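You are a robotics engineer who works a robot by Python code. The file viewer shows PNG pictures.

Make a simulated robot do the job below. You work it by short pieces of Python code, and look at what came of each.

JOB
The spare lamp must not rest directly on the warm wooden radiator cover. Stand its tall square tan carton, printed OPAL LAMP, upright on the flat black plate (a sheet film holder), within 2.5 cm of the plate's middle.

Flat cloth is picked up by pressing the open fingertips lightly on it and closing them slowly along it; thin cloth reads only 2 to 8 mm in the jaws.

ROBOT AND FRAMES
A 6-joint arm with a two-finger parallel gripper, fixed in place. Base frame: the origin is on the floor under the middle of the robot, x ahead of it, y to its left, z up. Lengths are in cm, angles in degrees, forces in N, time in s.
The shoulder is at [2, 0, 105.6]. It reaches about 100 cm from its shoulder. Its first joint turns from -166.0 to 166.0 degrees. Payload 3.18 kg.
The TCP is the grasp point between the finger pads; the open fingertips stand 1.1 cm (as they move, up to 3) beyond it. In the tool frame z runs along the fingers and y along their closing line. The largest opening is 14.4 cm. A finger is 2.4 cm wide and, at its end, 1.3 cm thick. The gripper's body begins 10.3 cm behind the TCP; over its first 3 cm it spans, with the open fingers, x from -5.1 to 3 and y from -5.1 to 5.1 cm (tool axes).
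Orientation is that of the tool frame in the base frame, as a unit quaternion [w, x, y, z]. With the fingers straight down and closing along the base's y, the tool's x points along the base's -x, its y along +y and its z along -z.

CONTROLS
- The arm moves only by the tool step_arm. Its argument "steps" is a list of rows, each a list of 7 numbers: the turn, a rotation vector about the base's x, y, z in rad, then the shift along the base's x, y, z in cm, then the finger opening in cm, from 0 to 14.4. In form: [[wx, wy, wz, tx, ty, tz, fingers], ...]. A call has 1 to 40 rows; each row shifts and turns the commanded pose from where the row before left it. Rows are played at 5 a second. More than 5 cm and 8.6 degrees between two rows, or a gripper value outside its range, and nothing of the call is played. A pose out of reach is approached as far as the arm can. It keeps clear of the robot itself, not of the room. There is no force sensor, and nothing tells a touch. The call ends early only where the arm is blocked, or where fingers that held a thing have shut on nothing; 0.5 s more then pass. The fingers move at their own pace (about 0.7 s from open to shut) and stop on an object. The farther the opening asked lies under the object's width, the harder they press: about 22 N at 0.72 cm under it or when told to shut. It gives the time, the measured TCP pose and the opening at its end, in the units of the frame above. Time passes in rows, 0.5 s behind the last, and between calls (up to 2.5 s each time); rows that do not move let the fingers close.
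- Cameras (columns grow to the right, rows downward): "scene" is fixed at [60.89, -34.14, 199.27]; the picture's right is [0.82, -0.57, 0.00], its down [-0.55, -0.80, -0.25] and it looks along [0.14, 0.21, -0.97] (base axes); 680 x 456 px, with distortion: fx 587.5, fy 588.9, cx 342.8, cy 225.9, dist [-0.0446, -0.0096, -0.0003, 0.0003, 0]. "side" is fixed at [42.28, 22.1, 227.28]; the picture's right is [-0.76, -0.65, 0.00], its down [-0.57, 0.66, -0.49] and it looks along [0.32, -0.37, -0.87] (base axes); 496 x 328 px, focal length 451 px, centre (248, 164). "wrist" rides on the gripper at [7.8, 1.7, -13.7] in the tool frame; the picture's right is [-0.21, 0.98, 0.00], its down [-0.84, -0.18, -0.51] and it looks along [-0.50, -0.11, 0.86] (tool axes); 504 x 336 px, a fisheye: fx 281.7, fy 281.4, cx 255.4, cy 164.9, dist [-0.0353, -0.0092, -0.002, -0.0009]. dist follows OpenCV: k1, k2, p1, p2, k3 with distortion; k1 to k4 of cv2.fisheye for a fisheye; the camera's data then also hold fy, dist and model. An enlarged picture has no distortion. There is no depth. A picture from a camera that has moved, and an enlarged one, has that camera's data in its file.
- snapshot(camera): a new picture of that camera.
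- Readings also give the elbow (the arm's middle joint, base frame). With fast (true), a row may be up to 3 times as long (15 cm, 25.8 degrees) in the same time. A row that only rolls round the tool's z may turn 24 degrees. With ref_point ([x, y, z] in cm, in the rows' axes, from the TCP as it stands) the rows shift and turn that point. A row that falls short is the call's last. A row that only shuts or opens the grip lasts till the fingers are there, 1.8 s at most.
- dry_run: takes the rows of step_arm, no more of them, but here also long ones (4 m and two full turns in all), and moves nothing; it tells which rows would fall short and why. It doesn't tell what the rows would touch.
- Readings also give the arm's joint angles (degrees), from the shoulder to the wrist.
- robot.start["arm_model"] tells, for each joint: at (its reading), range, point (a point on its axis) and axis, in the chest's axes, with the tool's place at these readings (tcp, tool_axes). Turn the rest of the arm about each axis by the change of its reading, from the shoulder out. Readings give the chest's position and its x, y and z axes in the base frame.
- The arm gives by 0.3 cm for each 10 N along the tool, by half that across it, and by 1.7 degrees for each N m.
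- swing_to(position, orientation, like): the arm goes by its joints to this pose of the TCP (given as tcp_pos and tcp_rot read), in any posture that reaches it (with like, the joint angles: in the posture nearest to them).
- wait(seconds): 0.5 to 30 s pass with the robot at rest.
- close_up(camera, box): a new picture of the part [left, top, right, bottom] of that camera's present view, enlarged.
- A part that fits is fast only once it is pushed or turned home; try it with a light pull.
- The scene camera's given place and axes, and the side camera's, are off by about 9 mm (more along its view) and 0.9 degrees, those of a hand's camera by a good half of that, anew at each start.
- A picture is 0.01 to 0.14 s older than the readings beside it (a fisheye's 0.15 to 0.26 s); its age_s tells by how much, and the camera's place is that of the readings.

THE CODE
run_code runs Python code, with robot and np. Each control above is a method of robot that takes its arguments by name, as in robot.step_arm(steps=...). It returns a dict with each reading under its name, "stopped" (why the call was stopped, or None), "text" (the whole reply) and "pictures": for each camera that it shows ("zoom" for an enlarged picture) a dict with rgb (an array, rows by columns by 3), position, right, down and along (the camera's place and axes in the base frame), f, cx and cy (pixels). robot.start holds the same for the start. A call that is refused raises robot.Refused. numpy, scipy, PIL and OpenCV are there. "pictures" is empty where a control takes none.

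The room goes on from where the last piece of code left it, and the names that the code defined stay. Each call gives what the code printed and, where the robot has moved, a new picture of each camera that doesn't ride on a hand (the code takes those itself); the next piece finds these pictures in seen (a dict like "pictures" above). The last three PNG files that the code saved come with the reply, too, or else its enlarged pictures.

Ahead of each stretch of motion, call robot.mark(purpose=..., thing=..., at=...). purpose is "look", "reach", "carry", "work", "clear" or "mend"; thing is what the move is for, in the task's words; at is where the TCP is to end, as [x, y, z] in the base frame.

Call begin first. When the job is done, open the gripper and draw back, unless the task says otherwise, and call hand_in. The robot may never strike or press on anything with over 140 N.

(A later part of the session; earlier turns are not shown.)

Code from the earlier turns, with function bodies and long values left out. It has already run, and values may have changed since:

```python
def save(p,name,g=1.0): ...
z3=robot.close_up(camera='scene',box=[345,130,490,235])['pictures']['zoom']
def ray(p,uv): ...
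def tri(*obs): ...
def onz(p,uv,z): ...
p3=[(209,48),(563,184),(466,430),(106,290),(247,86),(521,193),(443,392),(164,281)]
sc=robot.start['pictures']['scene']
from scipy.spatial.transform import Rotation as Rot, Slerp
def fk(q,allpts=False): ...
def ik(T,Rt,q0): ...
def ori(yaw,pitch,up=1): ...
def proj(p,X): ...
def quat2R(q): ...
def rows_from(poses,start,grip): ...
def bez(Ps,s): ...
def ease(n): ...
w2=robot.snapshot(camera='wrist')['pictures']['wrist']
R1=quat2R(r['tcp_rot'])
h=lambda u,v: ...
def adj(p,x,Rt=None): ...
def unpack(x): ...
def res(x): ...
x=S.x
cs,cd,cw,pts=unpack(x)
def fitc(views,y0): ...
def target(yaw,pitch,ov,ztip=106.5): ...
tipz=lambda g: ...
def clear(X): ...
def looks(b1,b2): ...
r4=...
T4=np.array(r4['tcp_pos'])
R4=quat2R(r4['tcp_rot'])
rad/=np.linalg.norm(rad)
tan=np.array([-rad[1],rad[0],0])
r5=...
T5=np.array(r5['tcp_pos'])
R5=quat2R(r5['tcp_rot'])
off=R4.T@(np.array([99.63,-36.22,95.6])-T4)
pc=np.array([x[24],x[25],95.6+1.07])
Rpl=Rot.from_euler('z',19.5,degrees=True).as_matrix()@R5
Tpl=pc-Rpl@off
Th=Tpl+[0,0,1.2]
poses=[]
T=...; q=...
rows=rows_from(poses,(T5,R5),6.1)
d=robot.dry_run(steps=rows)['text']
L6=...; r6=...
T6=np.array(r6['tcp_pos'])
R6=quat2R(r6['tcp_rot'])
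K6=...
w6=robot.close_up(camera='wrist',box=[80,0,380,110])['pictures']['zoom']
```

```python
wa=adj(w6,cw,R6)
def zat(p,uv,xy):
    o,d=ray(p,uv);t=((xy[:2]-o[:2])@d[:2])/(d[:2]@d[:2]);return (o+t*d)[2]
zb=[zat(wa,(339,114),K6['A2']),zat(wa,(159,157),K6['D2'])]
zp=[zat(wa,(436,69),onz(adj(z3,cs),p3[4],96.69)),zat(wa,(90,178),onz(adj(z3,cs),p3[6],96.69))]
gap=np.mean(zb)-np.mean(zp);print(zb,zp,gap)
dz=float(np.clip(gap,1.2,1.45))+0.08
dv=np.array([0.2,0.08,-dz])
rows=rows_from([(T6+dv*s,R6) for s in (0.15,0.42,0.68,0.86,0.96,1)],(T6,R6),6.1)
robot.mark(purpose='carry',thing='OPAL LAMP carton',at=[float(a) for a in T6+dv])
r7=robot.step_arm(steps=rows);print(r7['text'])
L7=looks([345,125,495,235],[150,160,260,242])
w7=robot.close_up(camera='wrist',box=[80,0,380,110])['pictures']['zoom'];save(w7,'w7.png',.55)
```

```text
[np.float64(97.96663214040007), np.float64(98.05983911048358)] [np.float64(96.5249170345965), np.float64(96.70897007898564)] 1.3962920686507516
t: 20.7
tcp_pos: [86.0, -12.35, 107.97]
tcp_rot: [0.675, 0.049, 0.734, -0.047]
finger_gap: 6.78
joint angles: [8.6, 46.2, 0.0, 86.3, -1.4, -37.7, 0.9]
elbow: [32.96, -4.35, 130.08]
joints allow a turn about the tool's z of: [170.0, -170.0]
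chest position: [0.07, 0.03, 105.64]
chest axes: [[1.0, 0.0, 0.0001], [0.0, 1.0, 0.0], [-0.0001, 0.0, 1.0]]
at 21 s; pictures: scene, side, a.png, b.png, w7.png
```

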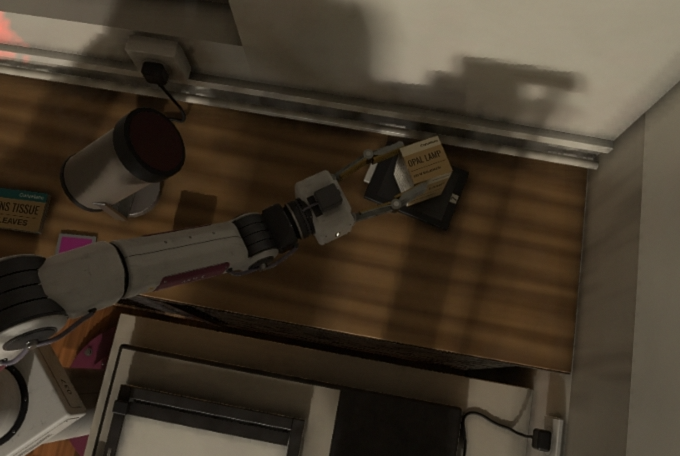

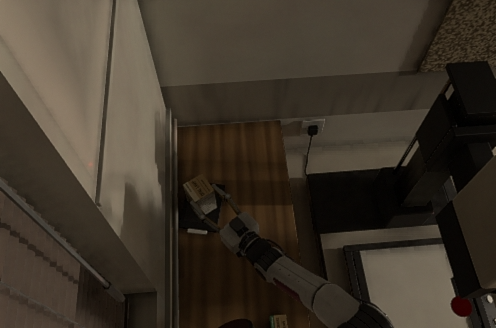

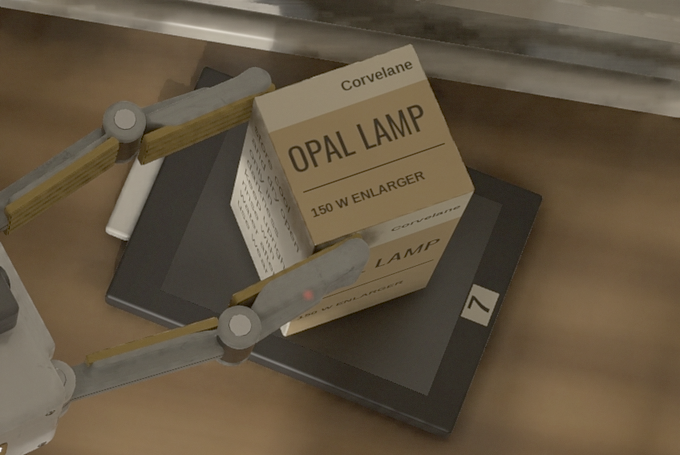

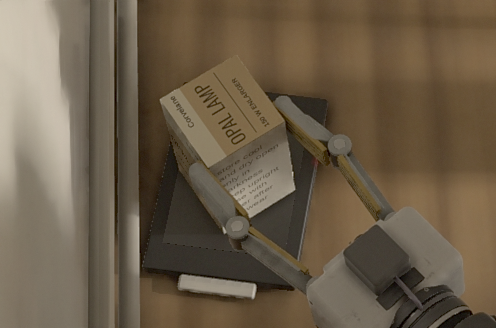

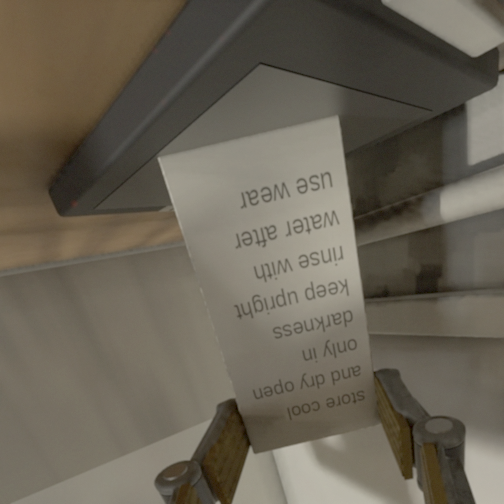

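```python
T7=np.array(r7['tcp_pos']);R7=quat2R(r7['tcp_rot'])
f=R7[:,2]*[1,1,0];f/=np.linalg.norm(f)
Te=T7-10*f+[0,0,5]
poses=[(T7,R7)]*4+[(bez([T7,T7-5*f+[0,0,1],Te],s),R7) for s in ease(8)]
rows=rows_from(poses,(T7,R7),[7.3,8.4,9.6,10]+[10]*8)
d=robot.dry_run(steps=rows)['text'];print(d)
if d.startswith('every'):
    robot.mark(purpose='clear',thing='OPAL LAMP carton',at=[float(a) for a in Te])
    r8=robot.step_arm(steps=rows);print(r8['text'])
    L8=looks([345,125,495,235],[150,160,260,242])
```

```text
every row is in reach
t: 24.8
tcp_pos: [76.29, -10.94, 112.59]
tcp_rot: [0.676, 0.049, 0.734, -0.046]
finger_gap: 9.96
joint angles: [8.8, 30.6, 0.0, 107.9, -1.5, -43.7, 0.9]
elbow: [24.86, -3.56, 137.64]
joints allow a turn about the tool's z of: [170.0, -170.0]
chest position: [0.08, 0.03, 105.64]
chest axes: [[1.0, 0.0, 0.0], [0.0, 1.0, 0.0], [0.0, 0.0, 1.0]]
at 25 s; pictures: scene, side, w.png, a.png, b.png
```

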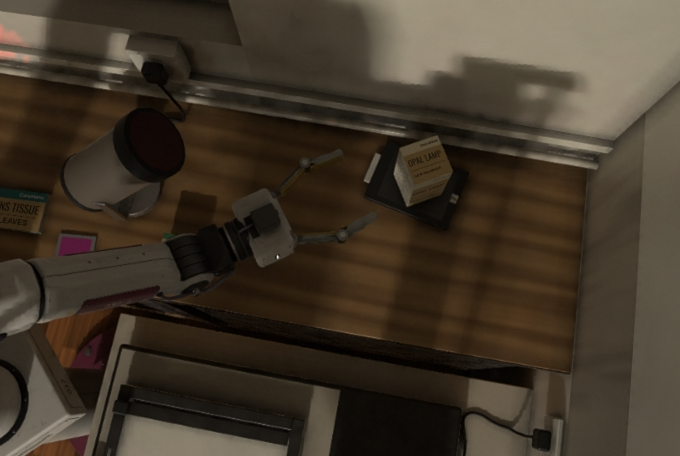

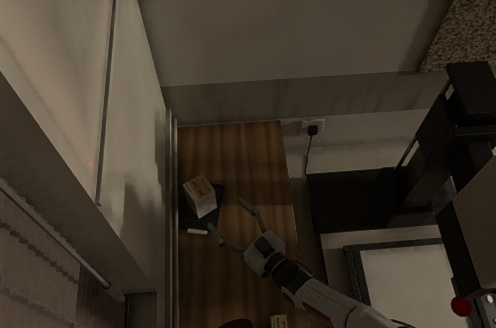

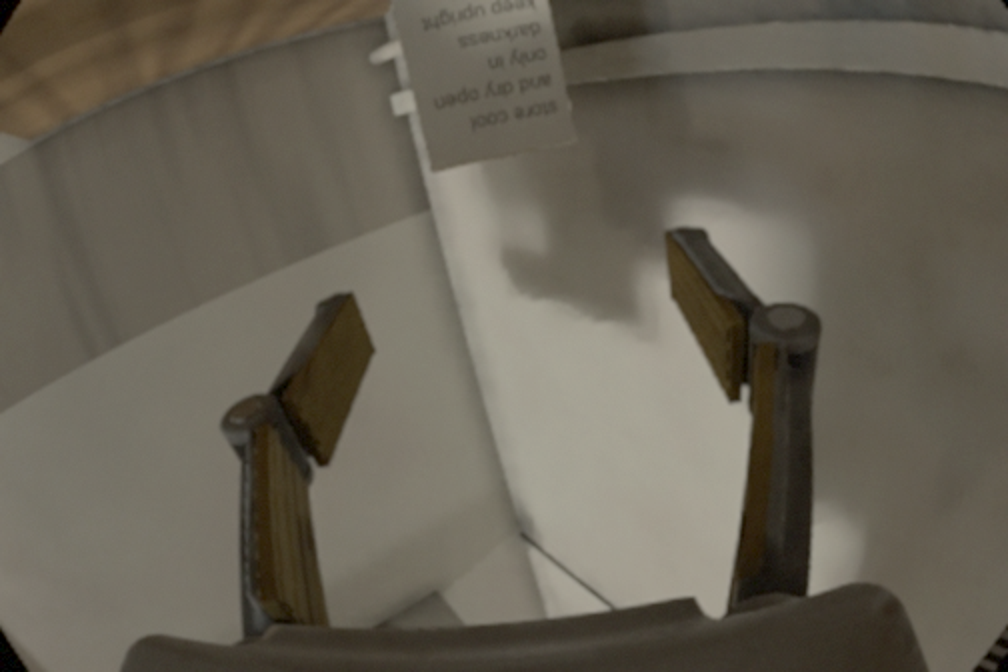

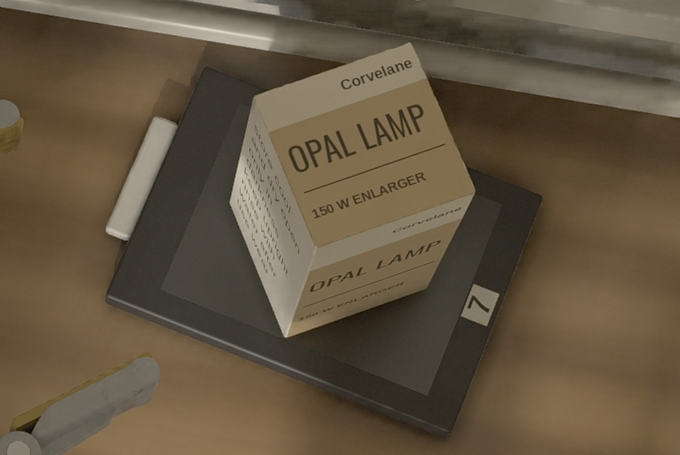

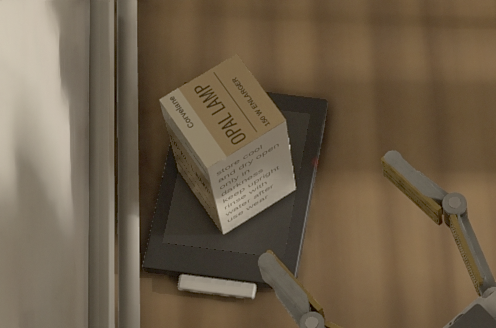

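```python
y8,_=fitc([(adj(L8[1],cs),dict(A=(253,96),B=(410,42),C=(476,193),D=(316,247),A2=(230,201),D2=(286,338),C2=(428,289))),(adj(L8[2],cd),dict(A=(208,166),B=(159,100),C=(238,53),D=(286,120),D2=(296,189),A2=(224,233)))],[90.7,-13.3,97,-15,0,0])
print('offset from middle',np.linalg.norm(y8[:2]-pc[:2]))
```

```text
pose [ 90.72 -13.43  97.25 -15.07  -0.24  -0.23] rms 0.7846773391577981
offset from middle 0.13448425474920342
at 25 s; pictures: none, as the robot has not moved
```

Request:
hand_in()

```text
Handed in.
```

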